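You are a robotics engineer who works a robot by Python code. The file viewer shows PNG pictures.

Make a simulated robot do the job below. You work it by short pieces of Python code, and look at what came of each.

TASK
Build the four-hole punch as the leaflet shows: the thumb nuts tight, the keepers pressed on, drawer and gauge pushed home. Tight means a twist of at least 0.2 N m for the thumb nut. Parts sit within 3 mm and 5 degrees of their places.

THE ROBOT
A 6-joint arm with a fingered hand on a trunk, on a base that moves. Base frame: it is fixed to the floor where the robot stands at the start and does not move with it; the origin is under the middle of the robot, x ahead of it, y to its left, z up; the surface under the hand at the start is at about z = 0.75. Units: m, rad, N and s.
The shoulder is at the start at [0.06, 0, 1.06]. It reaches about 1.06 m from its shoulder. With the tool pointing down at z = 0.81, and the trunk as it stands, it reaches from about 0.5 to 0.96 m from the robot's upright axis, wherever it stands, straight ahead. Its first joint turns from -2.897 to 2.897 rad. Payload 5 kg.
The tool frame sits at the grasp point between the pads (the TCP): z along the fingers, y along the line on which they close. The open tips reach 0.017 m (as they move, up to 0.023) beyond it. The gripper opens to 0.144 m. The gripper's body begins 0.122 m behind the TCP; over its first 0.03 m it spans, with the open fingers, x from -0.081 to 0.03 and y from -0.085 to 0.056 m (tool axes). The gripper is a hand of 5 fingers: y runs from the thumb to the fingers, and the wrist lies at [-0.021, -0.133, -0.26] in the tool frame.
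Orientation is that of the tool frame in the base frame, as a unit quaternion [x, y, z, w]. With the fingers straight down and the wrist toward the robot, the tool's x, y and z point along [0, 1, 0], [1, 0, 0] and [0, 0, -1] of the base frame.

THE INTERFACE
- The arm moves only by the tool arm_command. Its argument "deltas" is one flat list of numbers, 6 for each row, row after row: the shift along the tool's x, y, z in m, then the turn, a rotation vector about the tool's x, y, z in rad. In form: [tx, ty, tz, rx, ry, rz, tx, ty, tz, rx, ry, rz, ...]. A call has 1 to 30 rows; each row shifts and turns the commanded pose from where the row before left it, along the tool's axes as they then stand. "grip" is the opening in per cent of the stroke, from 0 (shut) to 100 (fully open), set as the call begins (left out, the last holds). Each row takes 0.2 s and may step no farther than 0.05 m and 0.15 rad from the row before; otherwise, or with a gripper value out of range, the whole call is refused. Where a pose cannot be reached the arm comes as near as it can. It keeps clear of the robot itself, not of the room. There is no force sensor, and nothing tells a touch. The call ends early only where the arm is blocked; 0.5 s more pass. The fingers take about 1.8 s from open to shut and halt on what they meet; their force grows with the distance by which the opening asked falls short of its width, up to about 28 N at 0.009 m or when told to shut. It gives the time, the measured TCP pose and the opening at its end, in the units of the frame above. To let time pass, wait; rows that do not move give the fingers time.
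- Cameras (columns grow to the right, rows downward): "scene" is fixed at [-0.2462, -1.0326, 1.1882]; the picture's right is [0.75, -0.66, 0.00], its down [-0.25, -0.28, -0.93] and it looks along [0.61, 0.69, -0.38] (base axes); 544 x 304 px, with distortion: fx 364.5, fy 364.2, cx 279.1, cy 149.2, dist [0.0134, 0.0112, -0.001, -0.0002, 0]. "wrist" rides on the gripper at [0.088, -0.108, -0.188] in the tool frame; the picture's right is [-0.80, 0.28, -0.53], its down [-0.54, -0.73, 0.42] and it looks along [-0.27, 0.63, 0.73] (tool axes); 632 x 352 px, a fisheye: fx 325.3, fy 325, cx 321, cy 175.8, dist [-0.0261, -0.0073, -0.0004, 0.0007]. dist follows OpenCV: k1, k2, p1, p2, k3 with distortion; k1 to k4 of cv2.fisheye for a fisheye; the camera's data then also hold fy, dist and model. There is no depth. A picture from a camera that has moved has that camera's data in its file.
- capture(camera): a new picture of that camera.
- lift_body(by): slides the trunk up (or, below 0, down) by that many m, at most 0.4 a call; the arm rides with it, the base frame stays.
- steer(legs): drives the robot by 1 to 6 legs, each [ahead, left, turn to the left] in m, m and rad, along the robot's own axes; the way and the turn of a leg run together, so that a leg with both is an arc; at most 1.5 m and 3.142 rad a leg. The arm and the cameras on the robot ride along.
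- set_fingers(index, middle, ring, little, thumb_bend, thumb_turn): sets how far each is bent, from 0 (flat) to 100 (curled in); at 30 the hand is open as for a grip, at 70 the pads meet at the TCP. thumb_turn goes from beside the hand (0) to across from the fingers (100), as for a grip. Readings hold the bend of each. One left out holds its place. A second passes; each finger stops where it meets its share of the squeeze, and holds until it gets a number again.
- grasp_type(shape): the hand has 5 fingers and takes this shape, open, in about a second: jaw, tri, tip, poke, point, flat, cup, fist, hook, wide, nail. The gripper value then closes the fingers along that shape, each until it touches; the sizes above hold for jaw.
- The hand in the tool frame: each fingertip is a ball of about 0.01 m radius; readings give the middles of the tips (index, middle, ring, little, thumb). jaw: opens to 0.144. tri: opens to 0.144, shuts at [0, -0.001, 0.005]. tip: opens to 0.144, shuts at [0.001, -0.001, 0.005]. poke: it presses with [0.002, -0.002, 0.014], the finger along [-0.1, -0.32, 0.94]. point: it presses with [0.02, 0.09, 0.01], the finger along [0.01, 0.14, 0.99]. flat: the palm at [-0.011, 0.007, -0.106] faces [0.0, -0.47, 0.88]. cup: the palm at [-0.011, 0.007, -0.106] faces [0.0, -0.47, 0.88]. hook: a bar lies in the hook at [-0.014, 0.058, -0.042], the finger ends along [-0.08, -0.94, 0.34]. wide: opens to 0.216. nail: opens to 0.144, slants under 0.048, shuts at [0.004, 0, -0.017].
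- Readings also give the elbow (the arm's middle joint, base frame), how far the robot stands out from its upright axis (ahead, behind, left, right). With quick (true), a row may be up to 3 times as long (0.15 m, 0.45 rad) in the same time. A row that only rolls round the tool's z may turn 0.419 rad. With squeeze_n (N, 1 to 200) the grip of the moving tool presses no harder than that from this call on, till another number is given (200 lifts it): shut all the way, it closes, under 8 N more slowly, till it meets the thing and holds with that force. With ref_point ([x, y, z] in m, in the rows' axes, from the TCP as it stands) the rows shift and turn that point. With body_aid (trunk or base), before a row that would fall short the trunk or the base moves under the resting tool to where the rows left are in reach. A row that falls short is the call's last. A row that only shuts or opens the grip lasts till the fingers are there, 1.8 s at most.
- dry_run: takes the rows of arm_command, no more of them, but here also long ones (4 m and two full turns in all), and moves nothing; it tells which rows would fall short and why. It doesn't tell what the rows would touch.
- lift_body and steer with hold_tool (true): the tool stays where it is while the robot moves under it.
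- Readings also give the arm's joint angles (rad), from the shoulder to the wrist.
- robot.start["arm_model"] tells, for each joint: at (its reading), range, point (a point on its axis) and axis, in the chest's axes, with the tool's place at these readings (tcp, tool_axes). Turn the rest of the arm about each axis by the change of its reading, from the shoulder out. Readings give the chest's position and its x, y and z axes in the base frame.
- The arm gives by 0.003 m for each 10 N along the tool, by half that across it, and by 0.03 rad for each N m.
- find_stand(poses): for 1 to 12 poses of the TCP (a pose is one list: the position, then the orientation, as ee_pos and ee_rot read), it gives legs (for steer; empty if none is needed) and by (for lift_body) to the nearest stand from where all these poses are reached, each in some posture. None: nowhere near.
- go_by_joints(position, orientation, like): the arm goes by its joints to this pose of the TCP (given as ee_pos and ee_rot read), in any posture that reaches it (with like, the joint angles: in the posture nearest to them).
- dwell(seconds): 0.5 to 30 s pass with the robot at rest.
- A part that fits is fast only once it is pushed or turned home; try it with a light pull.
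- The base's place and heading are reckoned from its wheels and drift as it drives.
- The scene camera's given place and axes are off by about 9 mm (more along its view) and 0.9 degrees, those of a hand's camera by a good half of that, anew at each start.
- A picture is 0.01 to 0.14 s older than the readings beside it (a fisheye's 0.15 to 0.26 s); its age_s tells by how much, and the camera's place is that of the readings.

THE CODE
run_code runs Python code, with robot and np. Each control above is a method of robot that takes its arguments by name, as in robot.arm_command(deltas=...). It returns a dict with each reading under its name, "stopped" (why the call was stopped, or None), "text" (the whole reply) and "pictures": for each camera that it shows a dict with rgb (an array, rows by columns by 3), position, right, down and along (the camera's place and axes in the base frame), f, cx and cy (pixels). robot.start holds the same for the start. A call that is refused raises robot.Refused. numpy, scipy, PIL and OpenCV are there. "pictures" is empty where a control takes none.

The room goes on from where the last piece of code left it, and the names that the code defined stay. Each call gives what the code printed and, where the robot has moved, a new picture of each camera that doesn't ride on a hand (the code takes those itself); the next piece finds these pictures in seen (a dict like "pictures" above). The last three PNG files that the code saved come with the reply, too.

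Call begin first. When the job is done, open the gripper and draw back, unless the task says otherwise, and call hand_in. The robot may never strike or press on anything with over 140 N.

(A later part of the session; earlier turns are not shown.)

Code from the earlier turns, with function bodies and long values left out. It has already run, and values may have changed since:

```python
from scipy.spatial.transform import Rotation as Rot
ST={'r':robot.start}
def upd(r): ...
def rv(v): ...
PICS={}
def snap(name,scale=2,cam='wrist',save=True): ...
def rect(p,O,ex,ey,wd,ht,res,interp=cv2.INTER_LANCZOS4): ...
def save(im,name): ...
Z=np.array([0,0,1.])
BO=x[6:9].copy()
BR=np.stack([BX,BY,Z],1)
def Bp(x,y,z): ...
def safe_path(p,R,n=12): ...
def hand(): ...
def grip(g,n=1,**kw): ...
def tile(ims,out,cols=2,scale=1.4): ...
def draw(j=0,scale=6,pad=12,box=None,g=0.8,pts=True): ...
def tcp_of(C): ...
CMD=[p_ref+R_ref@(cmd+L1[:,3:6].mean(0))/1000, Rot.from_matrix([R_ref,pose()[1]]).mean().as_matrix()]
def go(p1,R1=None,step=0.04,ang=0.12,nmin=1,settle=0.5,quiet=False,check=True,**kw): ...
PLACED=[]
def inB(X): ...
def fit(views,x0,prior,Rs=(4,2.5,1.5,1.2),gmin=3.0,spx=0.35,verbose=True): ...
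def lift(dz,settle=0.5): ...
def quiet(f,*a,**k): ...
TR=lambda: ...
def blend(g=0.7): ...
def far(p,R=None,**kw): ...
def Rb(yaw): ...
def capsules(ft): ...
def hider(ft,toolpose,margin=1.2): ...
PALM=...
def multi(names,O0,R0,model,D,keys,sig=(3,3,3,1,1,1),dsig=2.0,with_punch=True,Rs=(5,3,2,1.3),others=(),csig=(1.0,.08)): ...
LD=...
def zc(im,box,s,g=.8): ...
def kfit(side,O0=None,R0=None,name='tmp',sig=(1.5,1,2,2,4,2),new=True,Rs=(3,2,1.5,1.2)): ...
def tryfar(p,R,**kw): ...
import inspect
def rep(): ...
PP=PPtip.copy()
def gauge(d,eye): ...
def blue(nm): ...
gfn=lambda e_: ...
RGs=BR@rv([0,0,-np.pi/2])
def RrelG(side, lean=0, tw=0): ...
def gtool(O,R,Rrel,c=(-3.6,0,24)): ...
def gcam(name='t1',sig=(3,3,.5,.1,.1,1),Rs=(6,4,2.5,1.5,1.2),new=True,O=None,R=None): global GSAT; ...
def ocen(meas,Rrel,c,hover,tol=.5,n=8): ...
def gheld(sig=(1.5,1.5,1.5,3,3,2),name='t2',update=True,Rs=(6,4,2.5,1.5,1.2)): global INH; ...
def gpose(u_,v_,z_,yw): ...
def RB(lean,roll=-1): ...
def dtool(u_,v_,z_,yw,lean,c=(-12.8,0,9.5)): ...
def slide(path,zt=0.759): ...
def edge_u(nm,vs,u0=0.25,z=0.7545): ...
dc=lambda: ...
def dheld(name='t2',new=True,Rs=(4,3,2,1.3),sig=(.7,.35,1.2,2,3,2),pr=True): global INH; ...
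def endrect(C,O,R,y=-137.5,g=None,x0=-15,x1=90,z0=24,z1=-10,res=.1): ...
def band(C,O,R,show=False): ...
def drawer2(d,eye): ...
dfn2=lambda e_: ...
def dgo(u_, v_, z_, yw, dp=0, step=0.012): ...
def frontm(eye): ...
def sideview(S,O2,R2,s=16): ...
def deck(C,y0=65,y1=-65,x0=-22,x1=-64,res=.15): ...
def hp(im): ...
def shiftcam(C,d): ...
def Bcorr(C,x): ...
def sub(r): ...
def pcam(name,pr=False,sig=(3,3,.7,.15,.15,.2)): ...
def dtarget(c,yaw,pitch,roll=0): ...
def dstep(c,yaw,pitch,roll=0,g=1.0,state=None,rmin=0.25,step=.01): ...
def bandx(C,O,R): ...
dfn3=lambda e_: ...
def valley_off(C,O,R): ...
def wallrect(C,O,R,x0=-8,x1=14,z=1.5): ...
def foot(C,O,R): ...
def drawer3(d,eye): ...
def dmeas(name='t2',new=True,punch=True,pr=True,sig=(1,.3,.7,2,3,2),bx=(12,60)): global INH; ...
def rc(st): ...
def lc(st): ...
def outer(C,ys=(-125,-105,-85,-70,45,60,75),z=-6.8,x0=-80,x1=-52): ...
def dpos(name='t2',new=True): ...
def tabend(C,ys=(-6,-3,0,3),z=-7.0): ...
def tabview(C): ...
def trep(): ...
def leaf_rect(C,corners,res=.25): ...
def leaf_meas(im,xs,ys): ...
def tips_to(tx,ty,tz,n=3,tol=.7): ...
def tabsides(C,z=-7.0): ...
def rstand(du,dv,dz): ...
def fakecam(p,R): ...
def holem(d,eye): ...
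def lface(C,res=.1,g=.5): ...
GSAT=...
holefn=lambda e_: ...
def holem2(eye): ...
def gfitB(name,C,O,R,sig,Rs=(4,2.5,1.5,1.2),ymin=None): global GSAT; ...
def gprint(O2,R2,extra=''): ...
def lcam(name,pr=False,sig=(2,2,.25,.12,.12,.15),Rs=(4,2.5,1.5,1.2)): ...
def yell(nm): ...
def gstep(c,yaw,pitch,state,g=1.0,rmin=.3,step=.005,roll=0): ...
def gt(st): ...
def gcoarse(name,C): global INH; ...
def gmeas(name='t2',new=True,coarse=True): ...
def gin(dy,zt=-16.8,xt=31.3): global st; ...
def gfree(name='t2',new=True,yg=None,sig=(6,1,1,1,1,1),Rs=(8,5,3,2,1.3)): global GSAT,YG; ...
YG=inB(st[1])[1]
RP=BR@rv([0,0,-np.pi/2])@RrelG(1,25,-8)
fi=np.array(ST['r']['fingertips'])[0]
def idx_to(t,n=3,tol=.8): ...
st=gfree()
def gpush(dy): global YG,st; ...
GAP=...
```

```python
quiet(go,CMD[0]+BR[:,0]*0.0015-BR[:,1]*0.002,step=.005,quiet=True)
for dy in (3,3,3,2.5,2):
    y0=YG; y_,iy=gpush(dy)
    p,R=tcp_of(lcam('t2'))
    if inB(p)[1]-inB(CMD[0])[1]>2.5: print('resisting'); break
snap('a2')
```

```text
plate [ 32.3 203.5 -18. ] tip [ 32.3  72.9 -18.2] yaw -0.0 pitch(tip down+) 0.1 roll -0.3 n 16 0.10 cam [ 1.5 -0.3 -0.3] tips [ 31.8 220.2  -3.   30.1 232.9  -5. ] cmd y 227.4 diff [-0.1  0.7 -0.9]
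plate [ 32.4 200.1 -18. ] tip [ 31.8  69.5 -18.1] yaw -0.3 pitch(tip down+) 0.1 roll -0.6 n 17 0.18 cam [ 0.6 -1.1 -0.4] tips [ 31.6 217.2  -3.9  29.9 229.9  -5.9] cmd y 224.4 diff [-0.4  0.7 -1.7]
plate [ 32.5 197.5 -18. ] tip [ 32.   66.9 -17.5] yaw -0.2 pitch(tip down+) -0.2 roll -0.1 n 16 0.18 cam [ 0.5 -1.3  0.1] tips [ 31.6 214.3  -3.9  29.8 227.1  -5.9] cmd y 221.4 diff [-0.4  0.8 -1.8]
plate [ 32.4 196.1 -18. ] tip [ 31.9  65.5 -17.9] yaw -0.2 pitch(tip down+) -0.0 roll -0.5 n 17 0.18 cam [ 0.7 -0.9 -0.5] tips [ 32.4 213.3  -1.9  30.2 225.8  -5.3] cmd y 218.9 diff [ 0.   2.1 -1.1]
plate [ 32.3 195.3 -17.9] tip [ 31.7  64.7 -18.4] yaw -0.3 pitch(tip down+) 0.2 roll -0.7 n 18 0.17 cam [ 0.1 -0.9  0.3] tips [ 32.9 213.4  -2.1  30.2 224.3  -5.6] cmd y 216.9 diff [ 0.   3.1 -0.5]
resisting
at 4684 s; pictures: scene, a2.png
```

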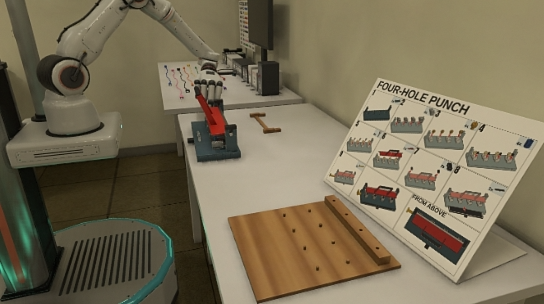

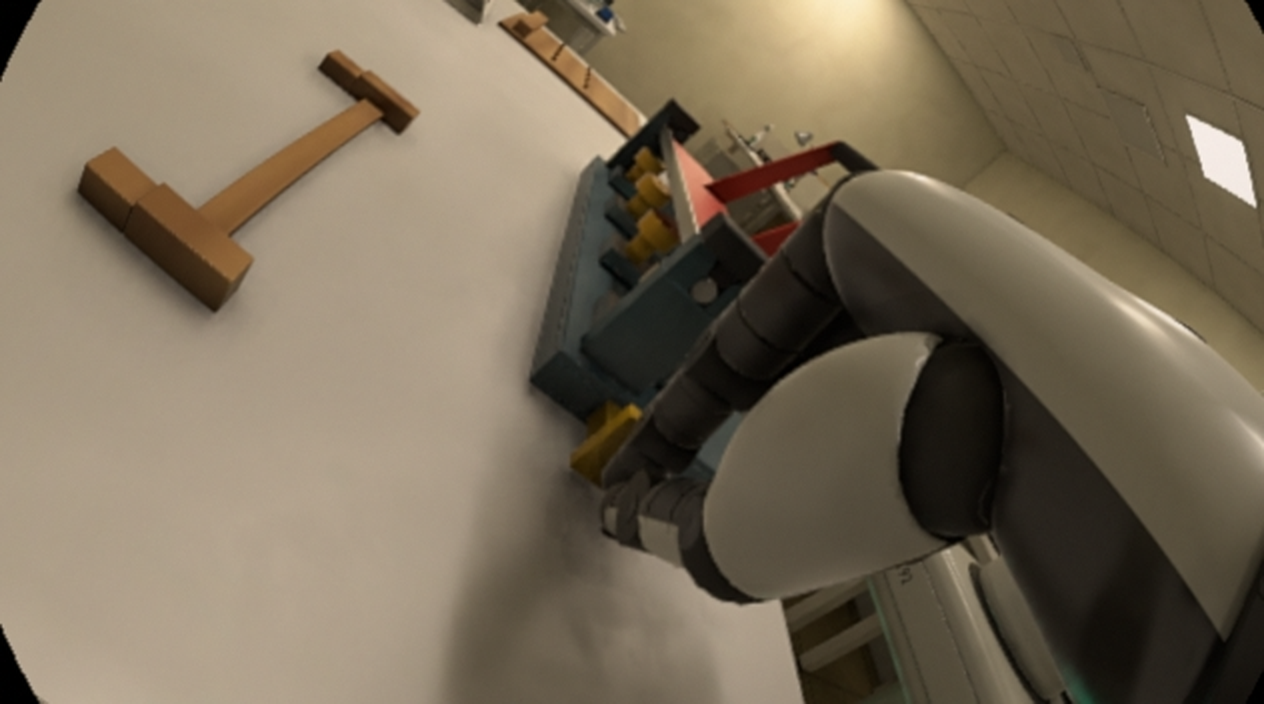

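```python
gpush(1.5); upd(robot.dwell(seconds=1)); 
quiet(go,CMD[0]+BR[:,1]*0.006,step=.0015,quiet=True); st=gfree()
quiet(go,CMD[0]+BR[:,1]*0.025+Z*0.01,step=.008,quiet=True); st=gfree(); blend(1.0)
far(Bp(20,275,70),Rb(-90)@rv([np.radians(-10),0,0]),quiet=True); grip(20,n=3,squeeze_n=10); st=gfree(); snap('a2')
```

```text
plate [ 32.  194.6 -17.7] tip [ 32.1  64.  -18.5] yaw 0.1 pitch(tip down+) 0.4 roll -0.7 n 17 0.18 cam [ 0.9 -0.7  0. ] tips [ 34.1 213.4  -1.4  28.5 223.6  -5.4] cmd y 215.4 diff [-0.1  3.8  0.2]
plate [ 32.2 197.2 -17.8] tip [ 31.4  66.6 -18.3] yaw -0.4 pitch(tip down+) 0.2 roll -0.8 n 18 0.07 cam [ 0.9 -0.2 -0.1] tips [ 31.9 216.9  -1.8  28.  228.   -5.6] cmd y 221.4 diff [-1.2  1.9 -0.2]
plate [ 32.3 197.3 -17.8] tip [ 31.8  66.7 -18.2] yaw -0.2 pitch(tip down+) 0.2 roll -0.9 n 26 0.11 cam [ 0.6 -0.2 -0.1] tips [ 31.8 241.4   7.1  28.  252.5   3.3] cmd y 246.4 diff [-1.3  1.4 -1.3]
plate [ 31.8 196.9 -17.8] tip [ 30.5  66.3 -18.9] yaw -0.6 pitch(tip down+) 0.5 roll -0.2 n 41 0.14 cam [ 0.6  0.7 -0. ] tips [ 21.8 251.1  69.   20.8 300.9  61.4] cmd y 275.0 diff [ 0.4  1.1 -0.2]
at 4695 s; pictures: scene, a2.png
```

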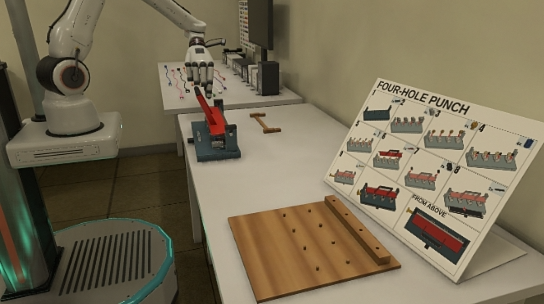

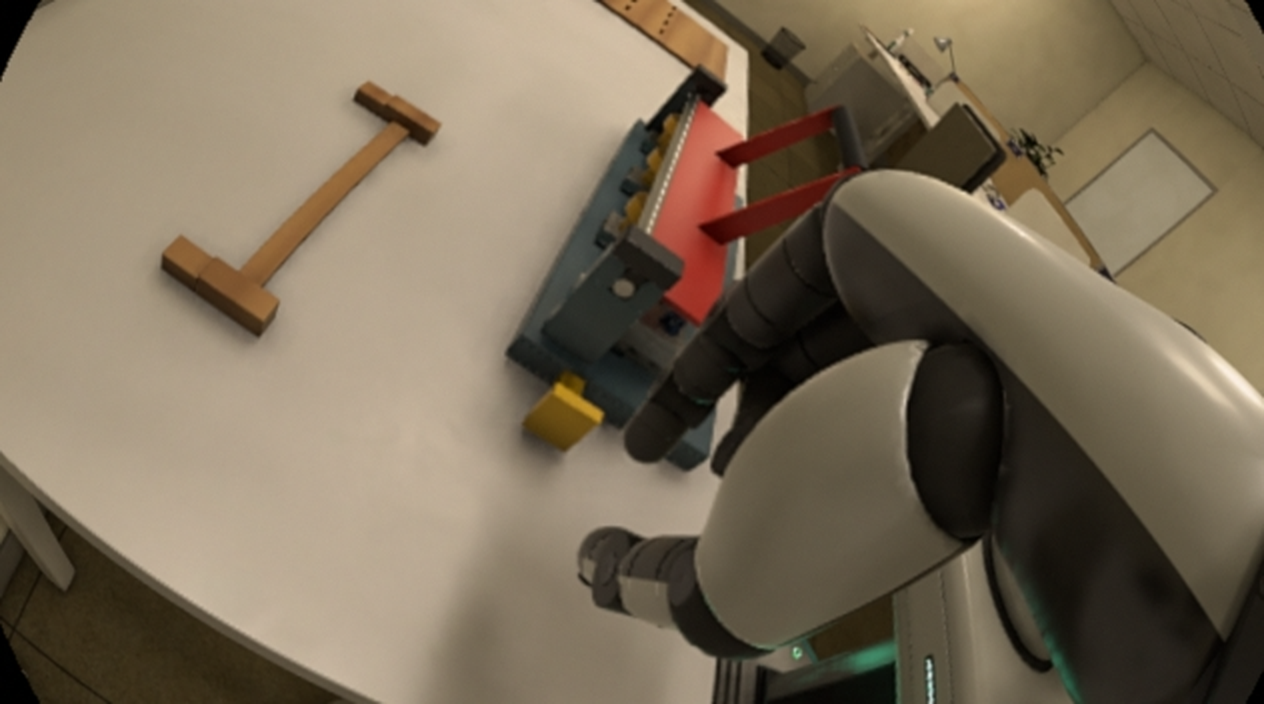

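```python
RQ=Rb(0)@rv([0,np.radians(-32),0]); print(BR.T@RQ)
tq=lambda y,z:Bp(31.9,y,z)-RQ@PP
for P_,R_ in ((Bp(25,290,130),Rb(-45)),(tq(280,110),RQ),(tq(230,50),RQ),(tq(201,5),RQ)):
    s=safe_path(P_,R_,10); print(s[:3],s[3].round(2))
```

```text
[[ 0.002  1.    -0.001]
 [ 0.848 -0.002 -0.53 ]
 [-0.53   0.    -0.848]]
(np.float64(0.0), np.float64(1.29), np.float64(0.06)) [-0.58  0.03  0.    2.03 -1.09  1.29  1.41]
(np.float64(0.0), np.float64(1.19), np.float64(0.13)) [-0.67  0.11  0.    2.06 -1.33  1.19  0.77]
(np.float64(0.0), np.float64(1.01), np.float64(0.11)) [-0.57  0.13  0.    2.2  -1.41  1.01  0.97]
(np.float64(0.0), np.float64(0.91), np.float64(0.12)) [-0.51  0.19  0.    2.28 -1.53  0.91  1.14]
at 4695 s; pictures: none, as the robot has not moved
```

```python
RQ=Rb(0)@rv([0,np.radians(-42),0])
def clear_keeper(p,R):
    caps=capsules(ST['r']['fingertips']); K=np.array([Bp(x,y,z) for x in np.linspace(26,65,8) for y in (150,163) for z in np.linspace(0,80,12)]); Kt=(K-p)@R*1000; best=1e9
    for a,b,r_ in caps:
        t=np.clip((Kt-a)@(b-a)/((b-a)@(b-a)),0,1); best=min(best,(np.linalg.norm(Kt-a-t[:,None]*(b-a),axis=1)-r_).min())
    return round(best,1)
grip(26,n=3,squeeze_n=4); print(clear_keeper(tq(201,4),RQ),safe_path(tq(201,4),RQ,10))
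far(Bp(25,300,130),Rb(-50),quiet=True); far(tq(290,110),RQ,quiet=True); far(tq(235,45),RQ,quiet=True)
st=gfree(); snap('a2'); print(TR())
```

```text
23.1 (np.float64(0.0), np.float64(1.12), np.float64(0.1), array([-0.593,  0.297,  0.   ,  2.214, -1.607,  1.12 ,  1.073]))
plate [ 31.4 197.8 -17.5] tip [ 30.7  67.2 -17.3] yaw -0.3 pitch(tip down+) -0.1 roll -0.2 n 35 0.12 cam [ 0.2  0.2 -0. ] tips [ 61.2 232.6  42.3   2.7 234.6  44.3] cmd y 237.2 diff [-0.2  0.2 -0.5]
[-0.386, 0.204]
at 4703 s; pictures: scene, a2.png
```

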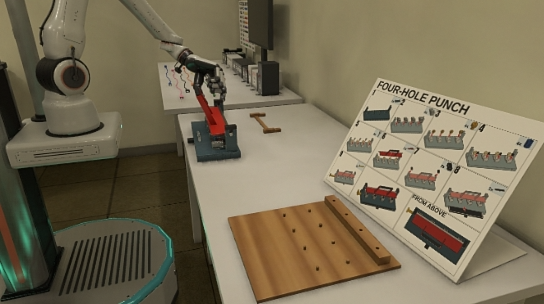

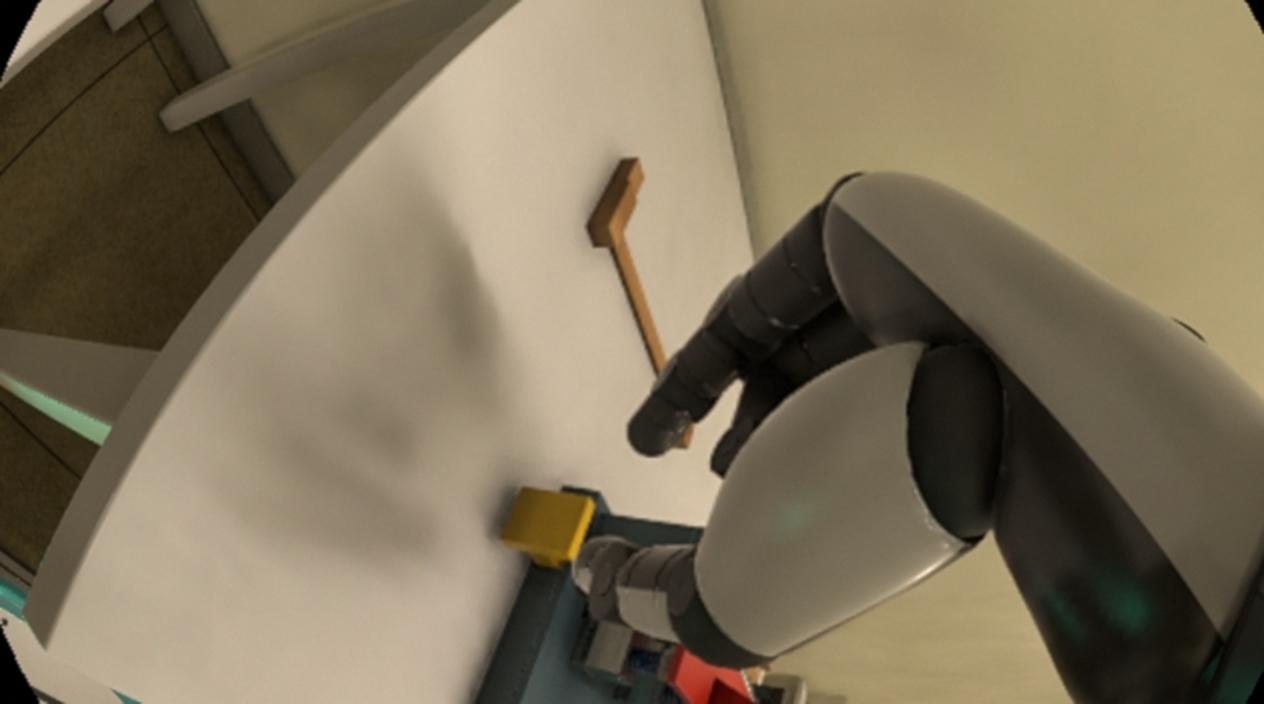

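```python
def mid_to(t,n=3,tol=.8):
    for k in range(n):
        snap('t2',save=False); C=lcam('t2'); p,R=tcp_of(C); d=np.array(t)-inB(p+R@np.array(PICS['t2']['rd']['fingertips'])[[0,4]].mean(0))
        if np.abs(d).max()<tol: break
        quiet(go,CMD[0]+BR@d/1000,step=.008,quiet=True)
    return d
gf=lambda:gfree(sig=(3,.4,.4,.5,.3,.3),Rs=(4,3,2,1.3))
mid_to((31.8,215,8),1); print(mid_to((31.8,200.7,3))); st=gf(); ims=[zc(PICS['t2']['rgb'],(250,200,350,300),6,.7)]
grip(20,n=3,squeeze_n=2); r=grip(0,n=1,squeeze_n=2); r=grip(0,n=8); st=gf(); print(r['gripper_width']); ims.append(zc(PICS['t2']['rgb'],(250,200,350,300),6,.7))
for k in range(2):
    quiet(go,CMD[0]+BR[:,1]*0.0014,step=.002,quiet=True); st=gf(); print(ST['r']['gripper_width'])
ims.append(zc(PICS['t2']['rgb'],(250,200,350,300),6,.7)); tile(ims,'a1',3,1)
```

```text
[-0.226  1.339  0.105]
plate [ 31.1 197.4 -17.7] tip [ 31.1  66.8 -17.9] yaw -0.0 pitch(tip down+) 0.1 roll 0.0 n 35 0.16 cam [-0.2  0.1 -0.2] tips [ 60.8 201.7   2.1   2.3 203.5   4.2] cmd y 205.8 diff [-0.5  0.5  1.7]
plate [ 31.5 197.6 -17.6] tip [ 31.5  67.  -17.7] yaw -0.0 pitch(tip down+) 0.1 roll -0.1 n 27 0.13 cam [-0.2  0.  -0.2] tips [ 54.1 202.6   3.1   8.9 204.    3.2] cmd y 205.8 diff [-0.5  0.5  1.7]
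0.0276
plate [ 31.9 200.1 -17.1] tip [ 31.8  69.5 -17.2] yaw -0.0 pitch(tip down+) 0.0 roll -0.1 n 27 0.19 cam [ 0.5  1.  -0.2] tips [ 55.  204.7   3.4   9.8 206.1   3.5] cmd y 207.2 diff [0.3 1.2 2. ]
0.0272
plate [ 31.9 200.8 -17.1] tip [ 31.8  70.2 -17.2] yaw -0.0 pitch(tip down+) 0.1 roll -0.1 n 27 0.21 cam [ 0.5  0.4 -0.1] tips [ 54.7 205.6   3.5   9.5 207.    3.6] cmd y 208.6 diff [0.1 0.7 2.1]
0.0272
at 4713 s; pictures: scene, a1.png
```

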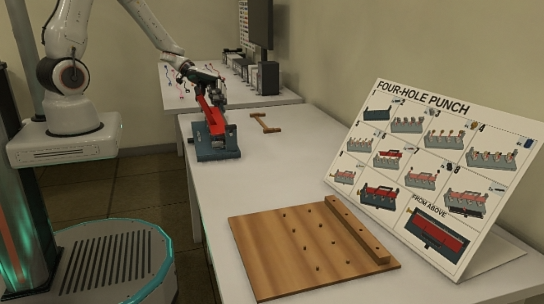

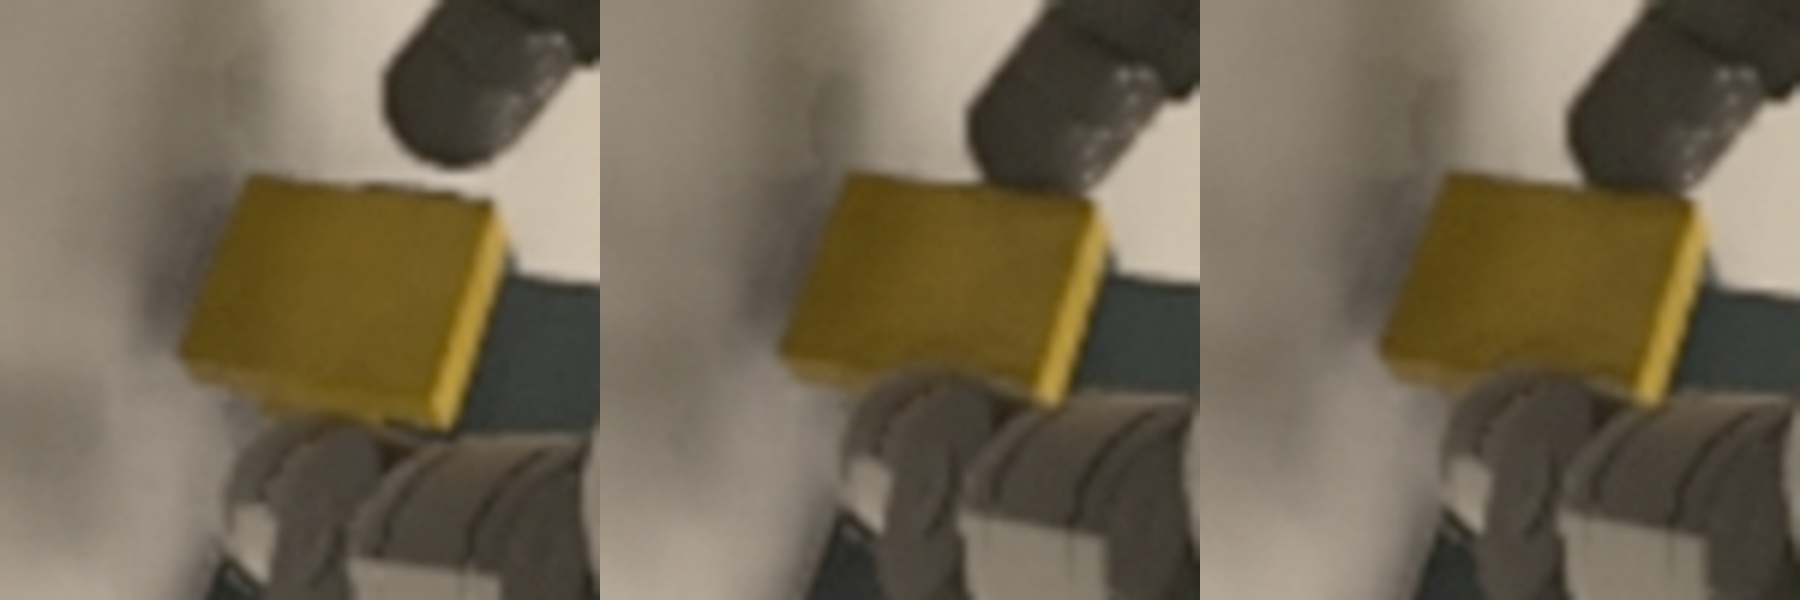

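```python
quiet(go,CMD[0]-BR[:,1]*0.005,step=.002,quiet=True); st=gf(); print(ST['r']['gripper_width'])
r=grip(0,n=5,squeeze_n=22); st=gf(); print(r['gripper_width'])
for dy in (2,2,2,1.5):
    quiet(go,CMD[0]-BR[:,1]*dy/1000,step=.002,quiet=True); st=gf(); w_=ST['r']['gripper_width']; print(w_)
    if w_<0.02: break
save(zc(PICS['t2']['rgb'],(250,200,350,300),6,.7),'a1')
```

```text
plate [ 31.5 197.2 -17.4] tip [ 31.5  66.6 -17.5] yaw -0.0 pitch(tip down+) 0.1 roll -0.2 n 27 0.14 cam [ 0.7 -0.2 -0.2] tips [ 54.5 201.    3.    9.3 202.4   3.1] cmd y 203.6 diff [-0.1  1.1  1.7]
0.0275
plate [ 31.9 197.2 -17.4] tip [ 31.8  66.6 -17.4] yaw -0.0 pitch(tip down+) 0.0 roll -0.2 n 24 0.17 cam [ 0.6 -0.2 -0.2] tips [ 53.2 201.9   2.4  10.7 203.1   2.3] cmd y 203.6 diff [-0.3  0.7  1.6]
0.0257
plate [ 31.9 197.1 -17.1] tip [ 31.8  66.5 -17.3] yaw -0.0 pitch(tip down+) 0.1 roll -0.1 n 25 0.17 cam [-0.  -0.2 -0.2] tips [ 53.2 201.7   2.8   9.9 203.2   3.4] cmd y 201.6 diff [-0.2  2.5  2. ]
0.0258
plate [ 32.1 196.7 -16.3] tip [ 32.   66.1 -16.7] yaw -0.1 pitch(tip down+) 0.2 roll -0.1 n 25 0.23 cam [ 0.1 -0.3 -0.2] tips [ 53.4 201.    3.8  10.1 202.5   4.4] cmd y 199.6 diff [-0.1  3.8  3. ]
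0.0257
plate [ 32.1 197.3 -16.6] tip [ 32.   66.7 -16.9] yaw -0.1 pitch(tip down+) 0.1 roll -0.0 n 24 0.18 cam [ 0.4  0.1 -0.3] tips [ 53.7 201.1   3.5  11.3 202.6   3.9] cmd y 197.6 diff [0.2 5.9 2.8]
0.0259
plate [ 32.  197.5 -16.5] tip [ 31.9  66.9 -16.9] yaw -0.0 pitch(tip down+) 0.2 roll 0.0 n 25 0.21 cam [-0.7  1.5 -0.4] tips [ 53.  202.1   4.2   9.7 203.5   4.1] cmd y 196.1 diff [-0.5  8.3  3.4]
0.0259
at 4720 s; pictures: scene, a1.png
```

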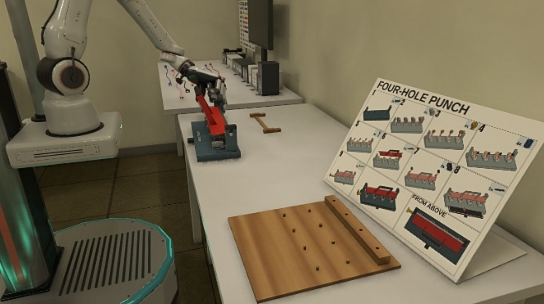

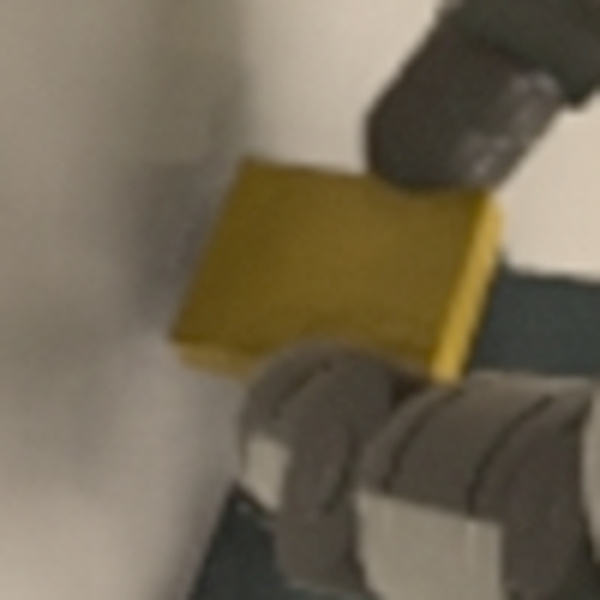

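```python
quiet(go,CMD[0]+BR[:,1]*0.007,step=.002,quiet=True); st=gf()
grip(0,n=2,squeeze_n=6); grip(20,n=3,squeeze_n=3); grip(24,n=3); st=gf()
grip(20,n=3,squeeze_n=2); r=grip(0,n=1,squeeze_n=2); r=grip(0,n=8); st=gf(); print(r['gripper_width'])
for k in range(2):
    quiet(go,CMD[0]+BR[:,1]*0.0014,step=.002,quiet=True); st=gf()
```

```text
plate [ 31.8 196.9 -17.1] tip [ 31.7  66.3 -17.2] yaw -0.0 pitch(tip down+) 0.1 roll 0.1 n 24 0.13 cam [ 0.8 -1.3 -0.1] tips [ 53.9 200.9   2.7  11.4 201.6   3.1] cmd y 203.1 diff [0.4 0.3 1.9]
plate [ 31.4 197.8 -17.5] tip [ 31.4  67.2 -17.6] yaw -0.0 pitch(tip down+) 0.1 roll -0.1 n 38 0.17 cam [-0.3  1.3 -0.3] tips [ 60.1 200.2   2.9   3.2 199.7   5. ] cmd y 203.1 diff [-0.4  0.6  2.2]
plate [ 31.1 197.3 -17.8] tip [ 31.1  66.7 -17.9] yaw 0.0 pitch(tip down+) 0.0 roll -0.0 n 30 0.14 cam [-0.1  1.1 -0.3] tips [ 53.9 200.4   1.8   7.3 200.1   2.8] cmd y 203.1 diff [-0.3  0.5  2.3]
0.0236
plate [ 31.  197.8 -17.9] tip [ 31.   67.2 -18. ] yaw 0.0 pitch(tip down+) 0.1 roll 0.0 n 29 0.14 cam [ 0.1  0.5 -0.2] tips [ 53.5 201.1   1.8   6.9 200.7   2.8] cmd y 204.5 diff [-0.6 -0.2  2.4]
plate [ 31.3 199.5 -18.5] tip [ 31.2  68.9 -18.3] yaw -0.0 pitch(tip down+) -0.1 roll -0.0 n 31 0.13 cam [ 0.9 -1.5 -0. ] tips [ 54.3 202.9   1.6   7.9 201.4   1.7] cmd y 205.9 diff [ 0.3 -0.9  1.2]
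at 4731 s; pictures: scene
```

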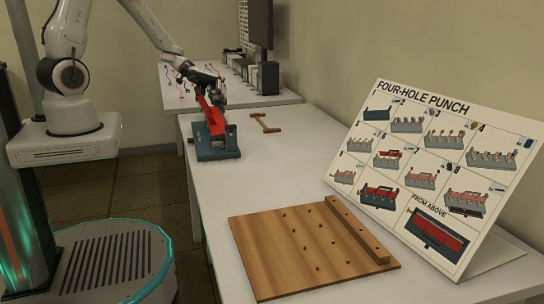

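```python
r=grip(0,n=4,squeeze_n=6); quiet(go,CMD[0]-BR[:,1]*0.0042,step=.002,quiet=True); st=gf()
quiet(go,CMD[0]+BR[:,1]*0.0009,step=.002,quiet=True)
grip(20,n=3,squeeze_n=3); grip(27,n=3); st=gf()
quiet(go,CMD[0]+BR[:,1]*0.03+Z*0.035,step=.01,quiet=True); st=gf(); blend(1.0)
far(tq(290,110),RQ,quiet=True); far(Bp(25,300,130),Rb(-50),quiet=True); far(Bp(20,275,70),Rb(-90)@rv([np.radians(-10),0,0]),quiet=True); st=gfree(); snap('z0')
```

```text
plate [ 31.1 197.7 -18. ] tip [ 31.1  67.1 -18.1] yaw -0.0 pitch(tip down+) 0.1 roll 0.1 n 28 0.10 cam [ 0.1  0.9 -0.3] tips [ 53.3 200.6   2.7   8.  201.7   4.7] cmd y 201.7 diff [-0.9  2.5  2.5]
plate [ 31.2 197.6 -17.5] tip [ 31.   67.  -18.1] yaw -0.1 pitch(tip down+) 0.2 roll 0.1 n 37 0.19 cam [ 0.1  0.9 -0.3] tips [ 62.  200.4   3.2   1.6 201.5   4.9] cmd y 202.6 diff [-0.6  1.5  2.8]
plate [ 31.1 197.6 -17.6] tip [ 31.1  67.  -17.6] yaw -0.0 pitch(tip down+) 0.0 roll -0.2 n 34 0.12 cam [-0.4  0.5 -0.1] tips [ 61.4 229.3  37.1   1.  230.5  38.7] cmd y 232.6 diff [-1.3  0.4  1.6]
plate [ 31.6 196.9 -17.6] tip [ 31.2  66.3 -17.4] yaw -0.2 pitch(tip down+) -0.1 roll -0.0 n 41 0.16 cam [ 0.1  1.  -0.1] tips [ 21.3 245.6  68.9  20.9 305.4  60.3] cmd y 274.9 diff [-0.1  1.1 -0.5]
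at 4745 s; pictures: scene, z0.png
```

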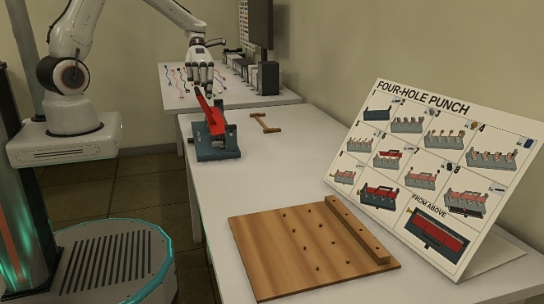

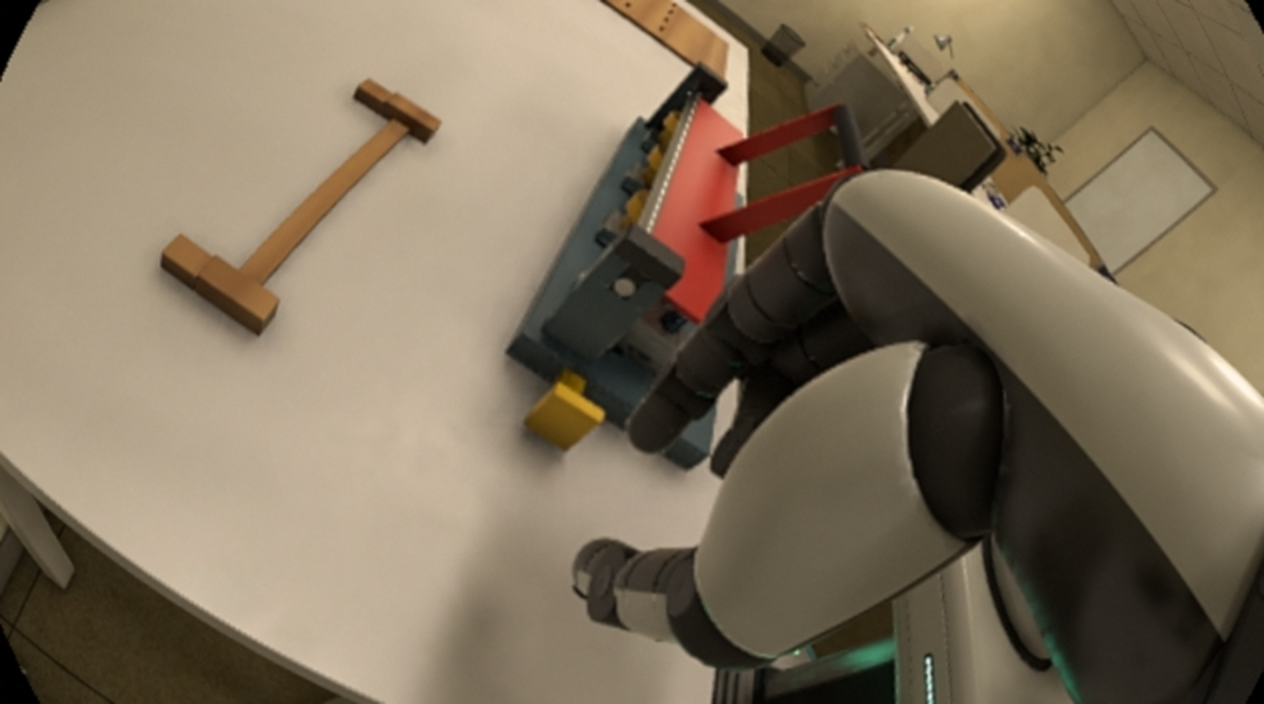

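```python
grip(20,n=3,squeeze_n=10)
far(Bp(0,260,250),Rb(-80),quiet=True); zn=[]
for i,(P_,R_) in enumerate([(Bp(-20,120,215),Rb(-90)),(Bp(-20,-20,215),Rb(-90)),(Bp(110,-140,200),Rb(-45)),(Bp(120,-200,130),Rb(-10)),(Bp(130,-60,215),Rb(-10)),(Bp(130,90,215),Rb(0)),(Bp(150,0,215),Rb(45))]):
    if i in (2,4): tryfar(CMD[0]*[1,1,0]+Z*(BO[2]+0.235),CMD[1])
    if tryfar(P_,R_): snap('z%d'%(i+1),save=False); zn.append('z%d'%(i+1))
tile([PICS[n]['rgb'] for n in zn],'a1',2,1.5); print(zn)
```

```text
go err [-3.5 -0.5 -0.4] [ 0.1  -0.13 -0.08]
go err [ 0.6  4.3 -0.9] [-0.14 -0.08  0.12]
go err [ 2.8 -5.1  0.4] [-0.05 -0.22  0.12]
go err [-3.4  1.3 -1. ] [-0.05  0.1  -0.23]
go err [ 3.8  1.7 -0.6] [-0.17 -0.38 -0.13]
['z1', 'z2', 'z3', 'z4', 'z5', 'z6', 'z7']
at 4768 s; pictures: scene
```

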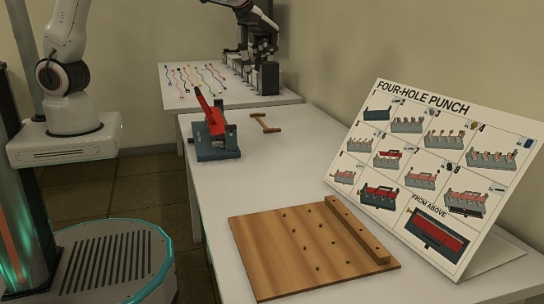

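```python
tile([PICS[n]['rgb'] for n in zn[:4]],'a1',2,1.5); tile([PICS[n]['rgb'] for n in zn[4:]],'a2',2,1.5); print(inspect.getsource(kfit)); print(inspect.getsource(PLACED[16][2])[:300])
print(inB(PLACED[16][0]), [ (inB(O).round(1)) for O,R,f in PLACED[17:]])
```

```text
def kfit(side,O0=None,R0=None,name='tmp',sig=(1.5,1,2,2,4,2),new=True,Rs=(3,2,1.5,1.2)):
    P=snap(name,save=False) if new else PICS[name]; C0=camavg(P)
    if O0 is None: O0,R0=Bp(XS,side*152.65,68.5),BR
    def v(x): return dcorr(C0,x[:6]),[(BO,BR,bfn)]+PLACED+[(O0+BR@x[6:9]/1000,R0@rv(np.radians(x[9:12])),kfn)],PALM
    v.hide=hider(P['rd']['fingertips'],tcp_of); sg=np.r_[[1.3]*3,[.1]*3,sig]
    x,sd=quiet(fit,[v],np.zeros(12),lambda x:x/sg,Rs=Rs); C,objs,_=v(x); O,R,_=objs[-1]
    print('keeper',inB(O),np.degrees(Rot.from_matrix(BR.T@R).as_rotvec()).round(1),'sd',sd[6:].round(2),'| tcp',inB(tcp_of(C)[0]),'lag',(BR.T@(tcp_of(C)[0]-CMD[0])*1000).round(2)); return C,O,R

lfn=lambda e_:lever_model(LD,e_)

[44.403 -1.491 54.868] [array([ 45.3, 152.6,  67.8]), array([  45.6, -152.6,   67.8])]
at 4768 s; pictures: a1.png, a2.png
```

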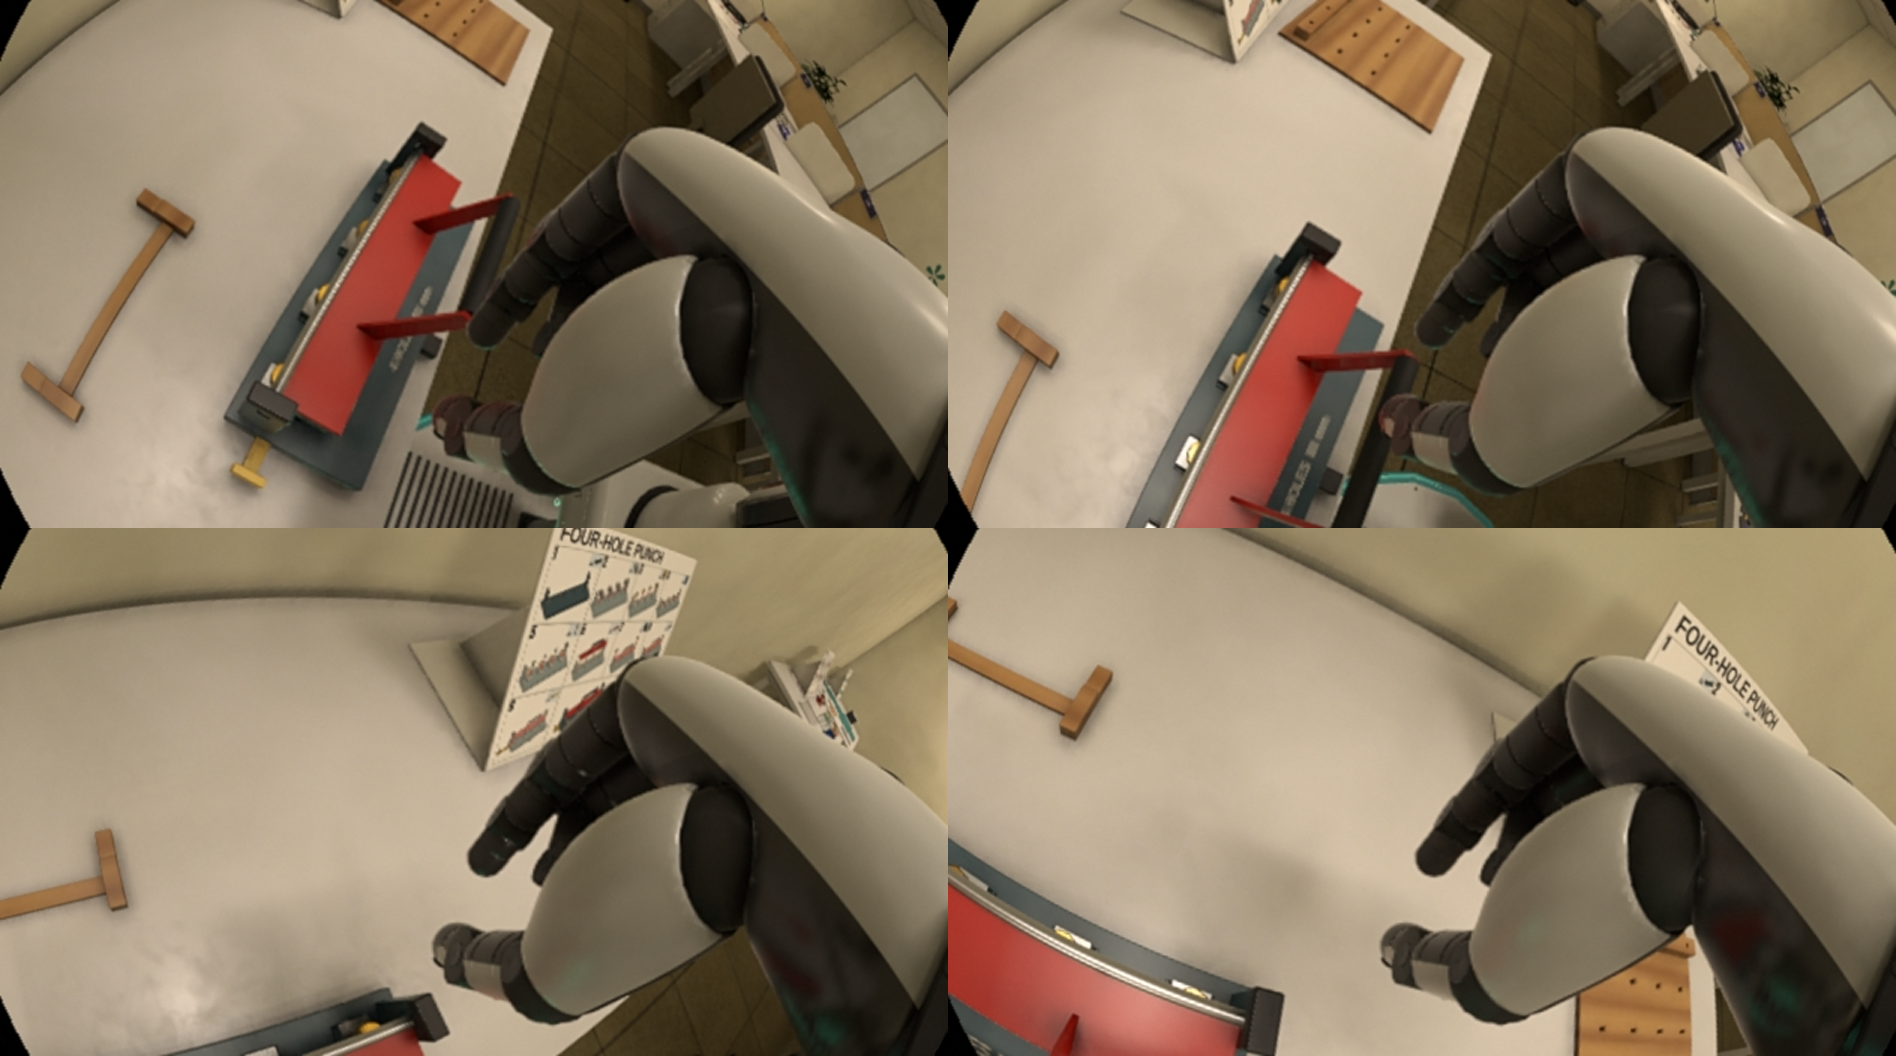

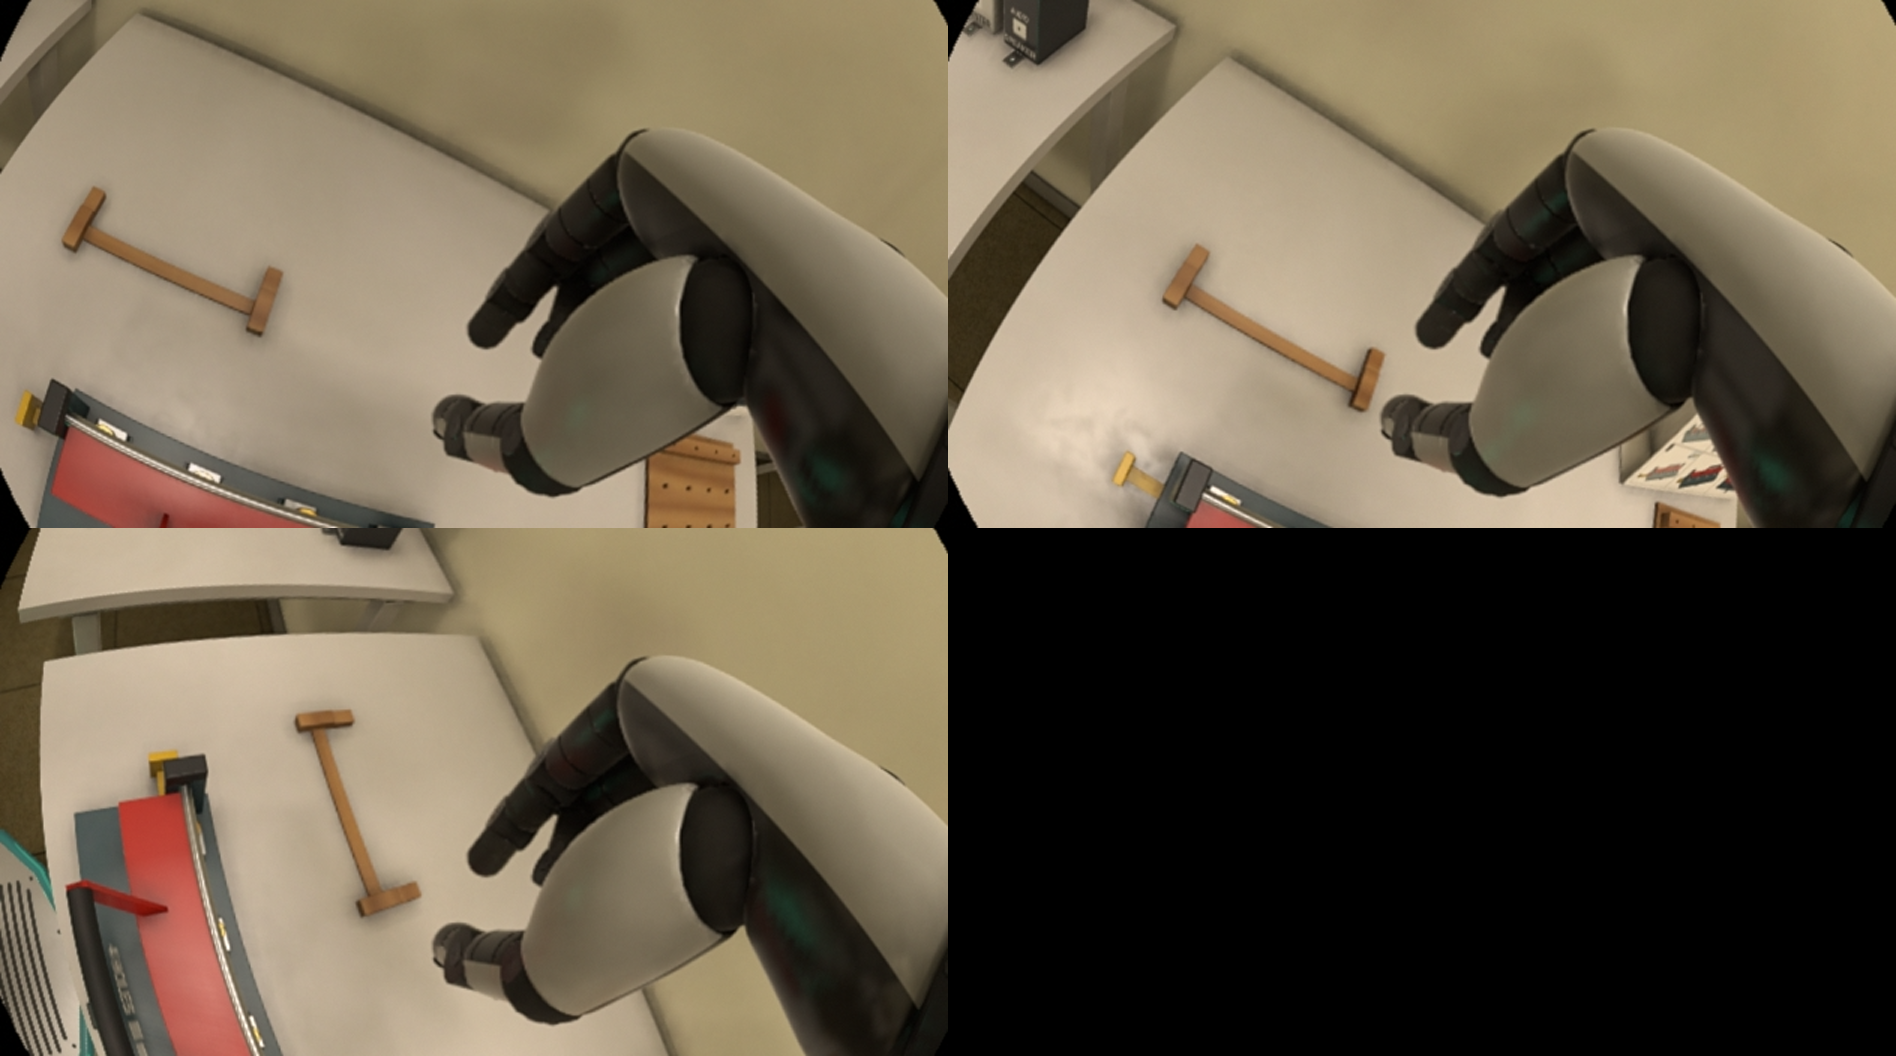

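```python
PL0=list(PLACED); vs=['z0','z1','z2','z4','z5','z6','z7','e3']
try:
    for i,nm in ((16,'lever'),(17,'left keeper'),(18,'right keeper')):
        O0,R0,f=PL0[i]; PLACED=[q for j,q in enumerate(PL0) if j!=i and j not in range(8,16)]
        O,R,_=quiet(multi,vs,O0,R0,lambda d,e_:f(e_),{},[],sig=(2,2,2,2,2,2),Rs=(4,2.5,1.5,1.2),csig=(1.5,.1))
        print(nm,inB(O).round(1),'was',inB(O0).round(1),'rot',np.degrees(Rot.from_matrix(BR.T@R).as_rotvec()).round(1),'was',np.degrees(Rot.from_matrix(BR.T@R0).as_rotvec()).round(1))
finally: PLACED=PL0
views_,x_,data_,world_,_=fit.last; CZ={nm:world_(views_[j],x_)[0] for j,nm in enumerate(vs)}
print(LD)
def top(C,y0,y1,z=58): return (255*(rect(C,Bp(75,y0,z),-BR[:,1],-BR[:,0],(y0-y1)/1000,.09,.00015)/255.)**.6).astype(np.uint8)
tile([top(CZ['z6'],215,115),top(CZ['z1'],215,115),top(CZ['z4'],-100,-200),top(CZ['z2'],-100,-200)],'a1',2,1.2)
```

```text
lever [43.8 -1.8 54.3] was [44.4 -1.5 54.9] rot [ 0.1 -0.3  0.1] was [-0.3 -0.2 -0.1]
left keeper [ 45.1 152.5  69.2] was [ 45.3 152.6  67.8] rot [0.7 0.3 1.4] was [0. 0. 0.]
right keeper [  45.4 -152.8   69.3] was [  45.6 -152.6   67.8] rot [-2.7  1.   1.9] was [0. 0. 2.]
{'rr': 4.8, 'rl': 157.3, 'pl': 144.5, 'px': -55.3, 'pz': 2.0, 'pb': -1.5081812190355077, 'hx': -78.0, 'hz': 95.2, 'hr': 7.772365504105939, 'hl': 58.0, 'pt': 4.0, 'sa': 145.0}
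at 4768 s; pictures: a1.png
```

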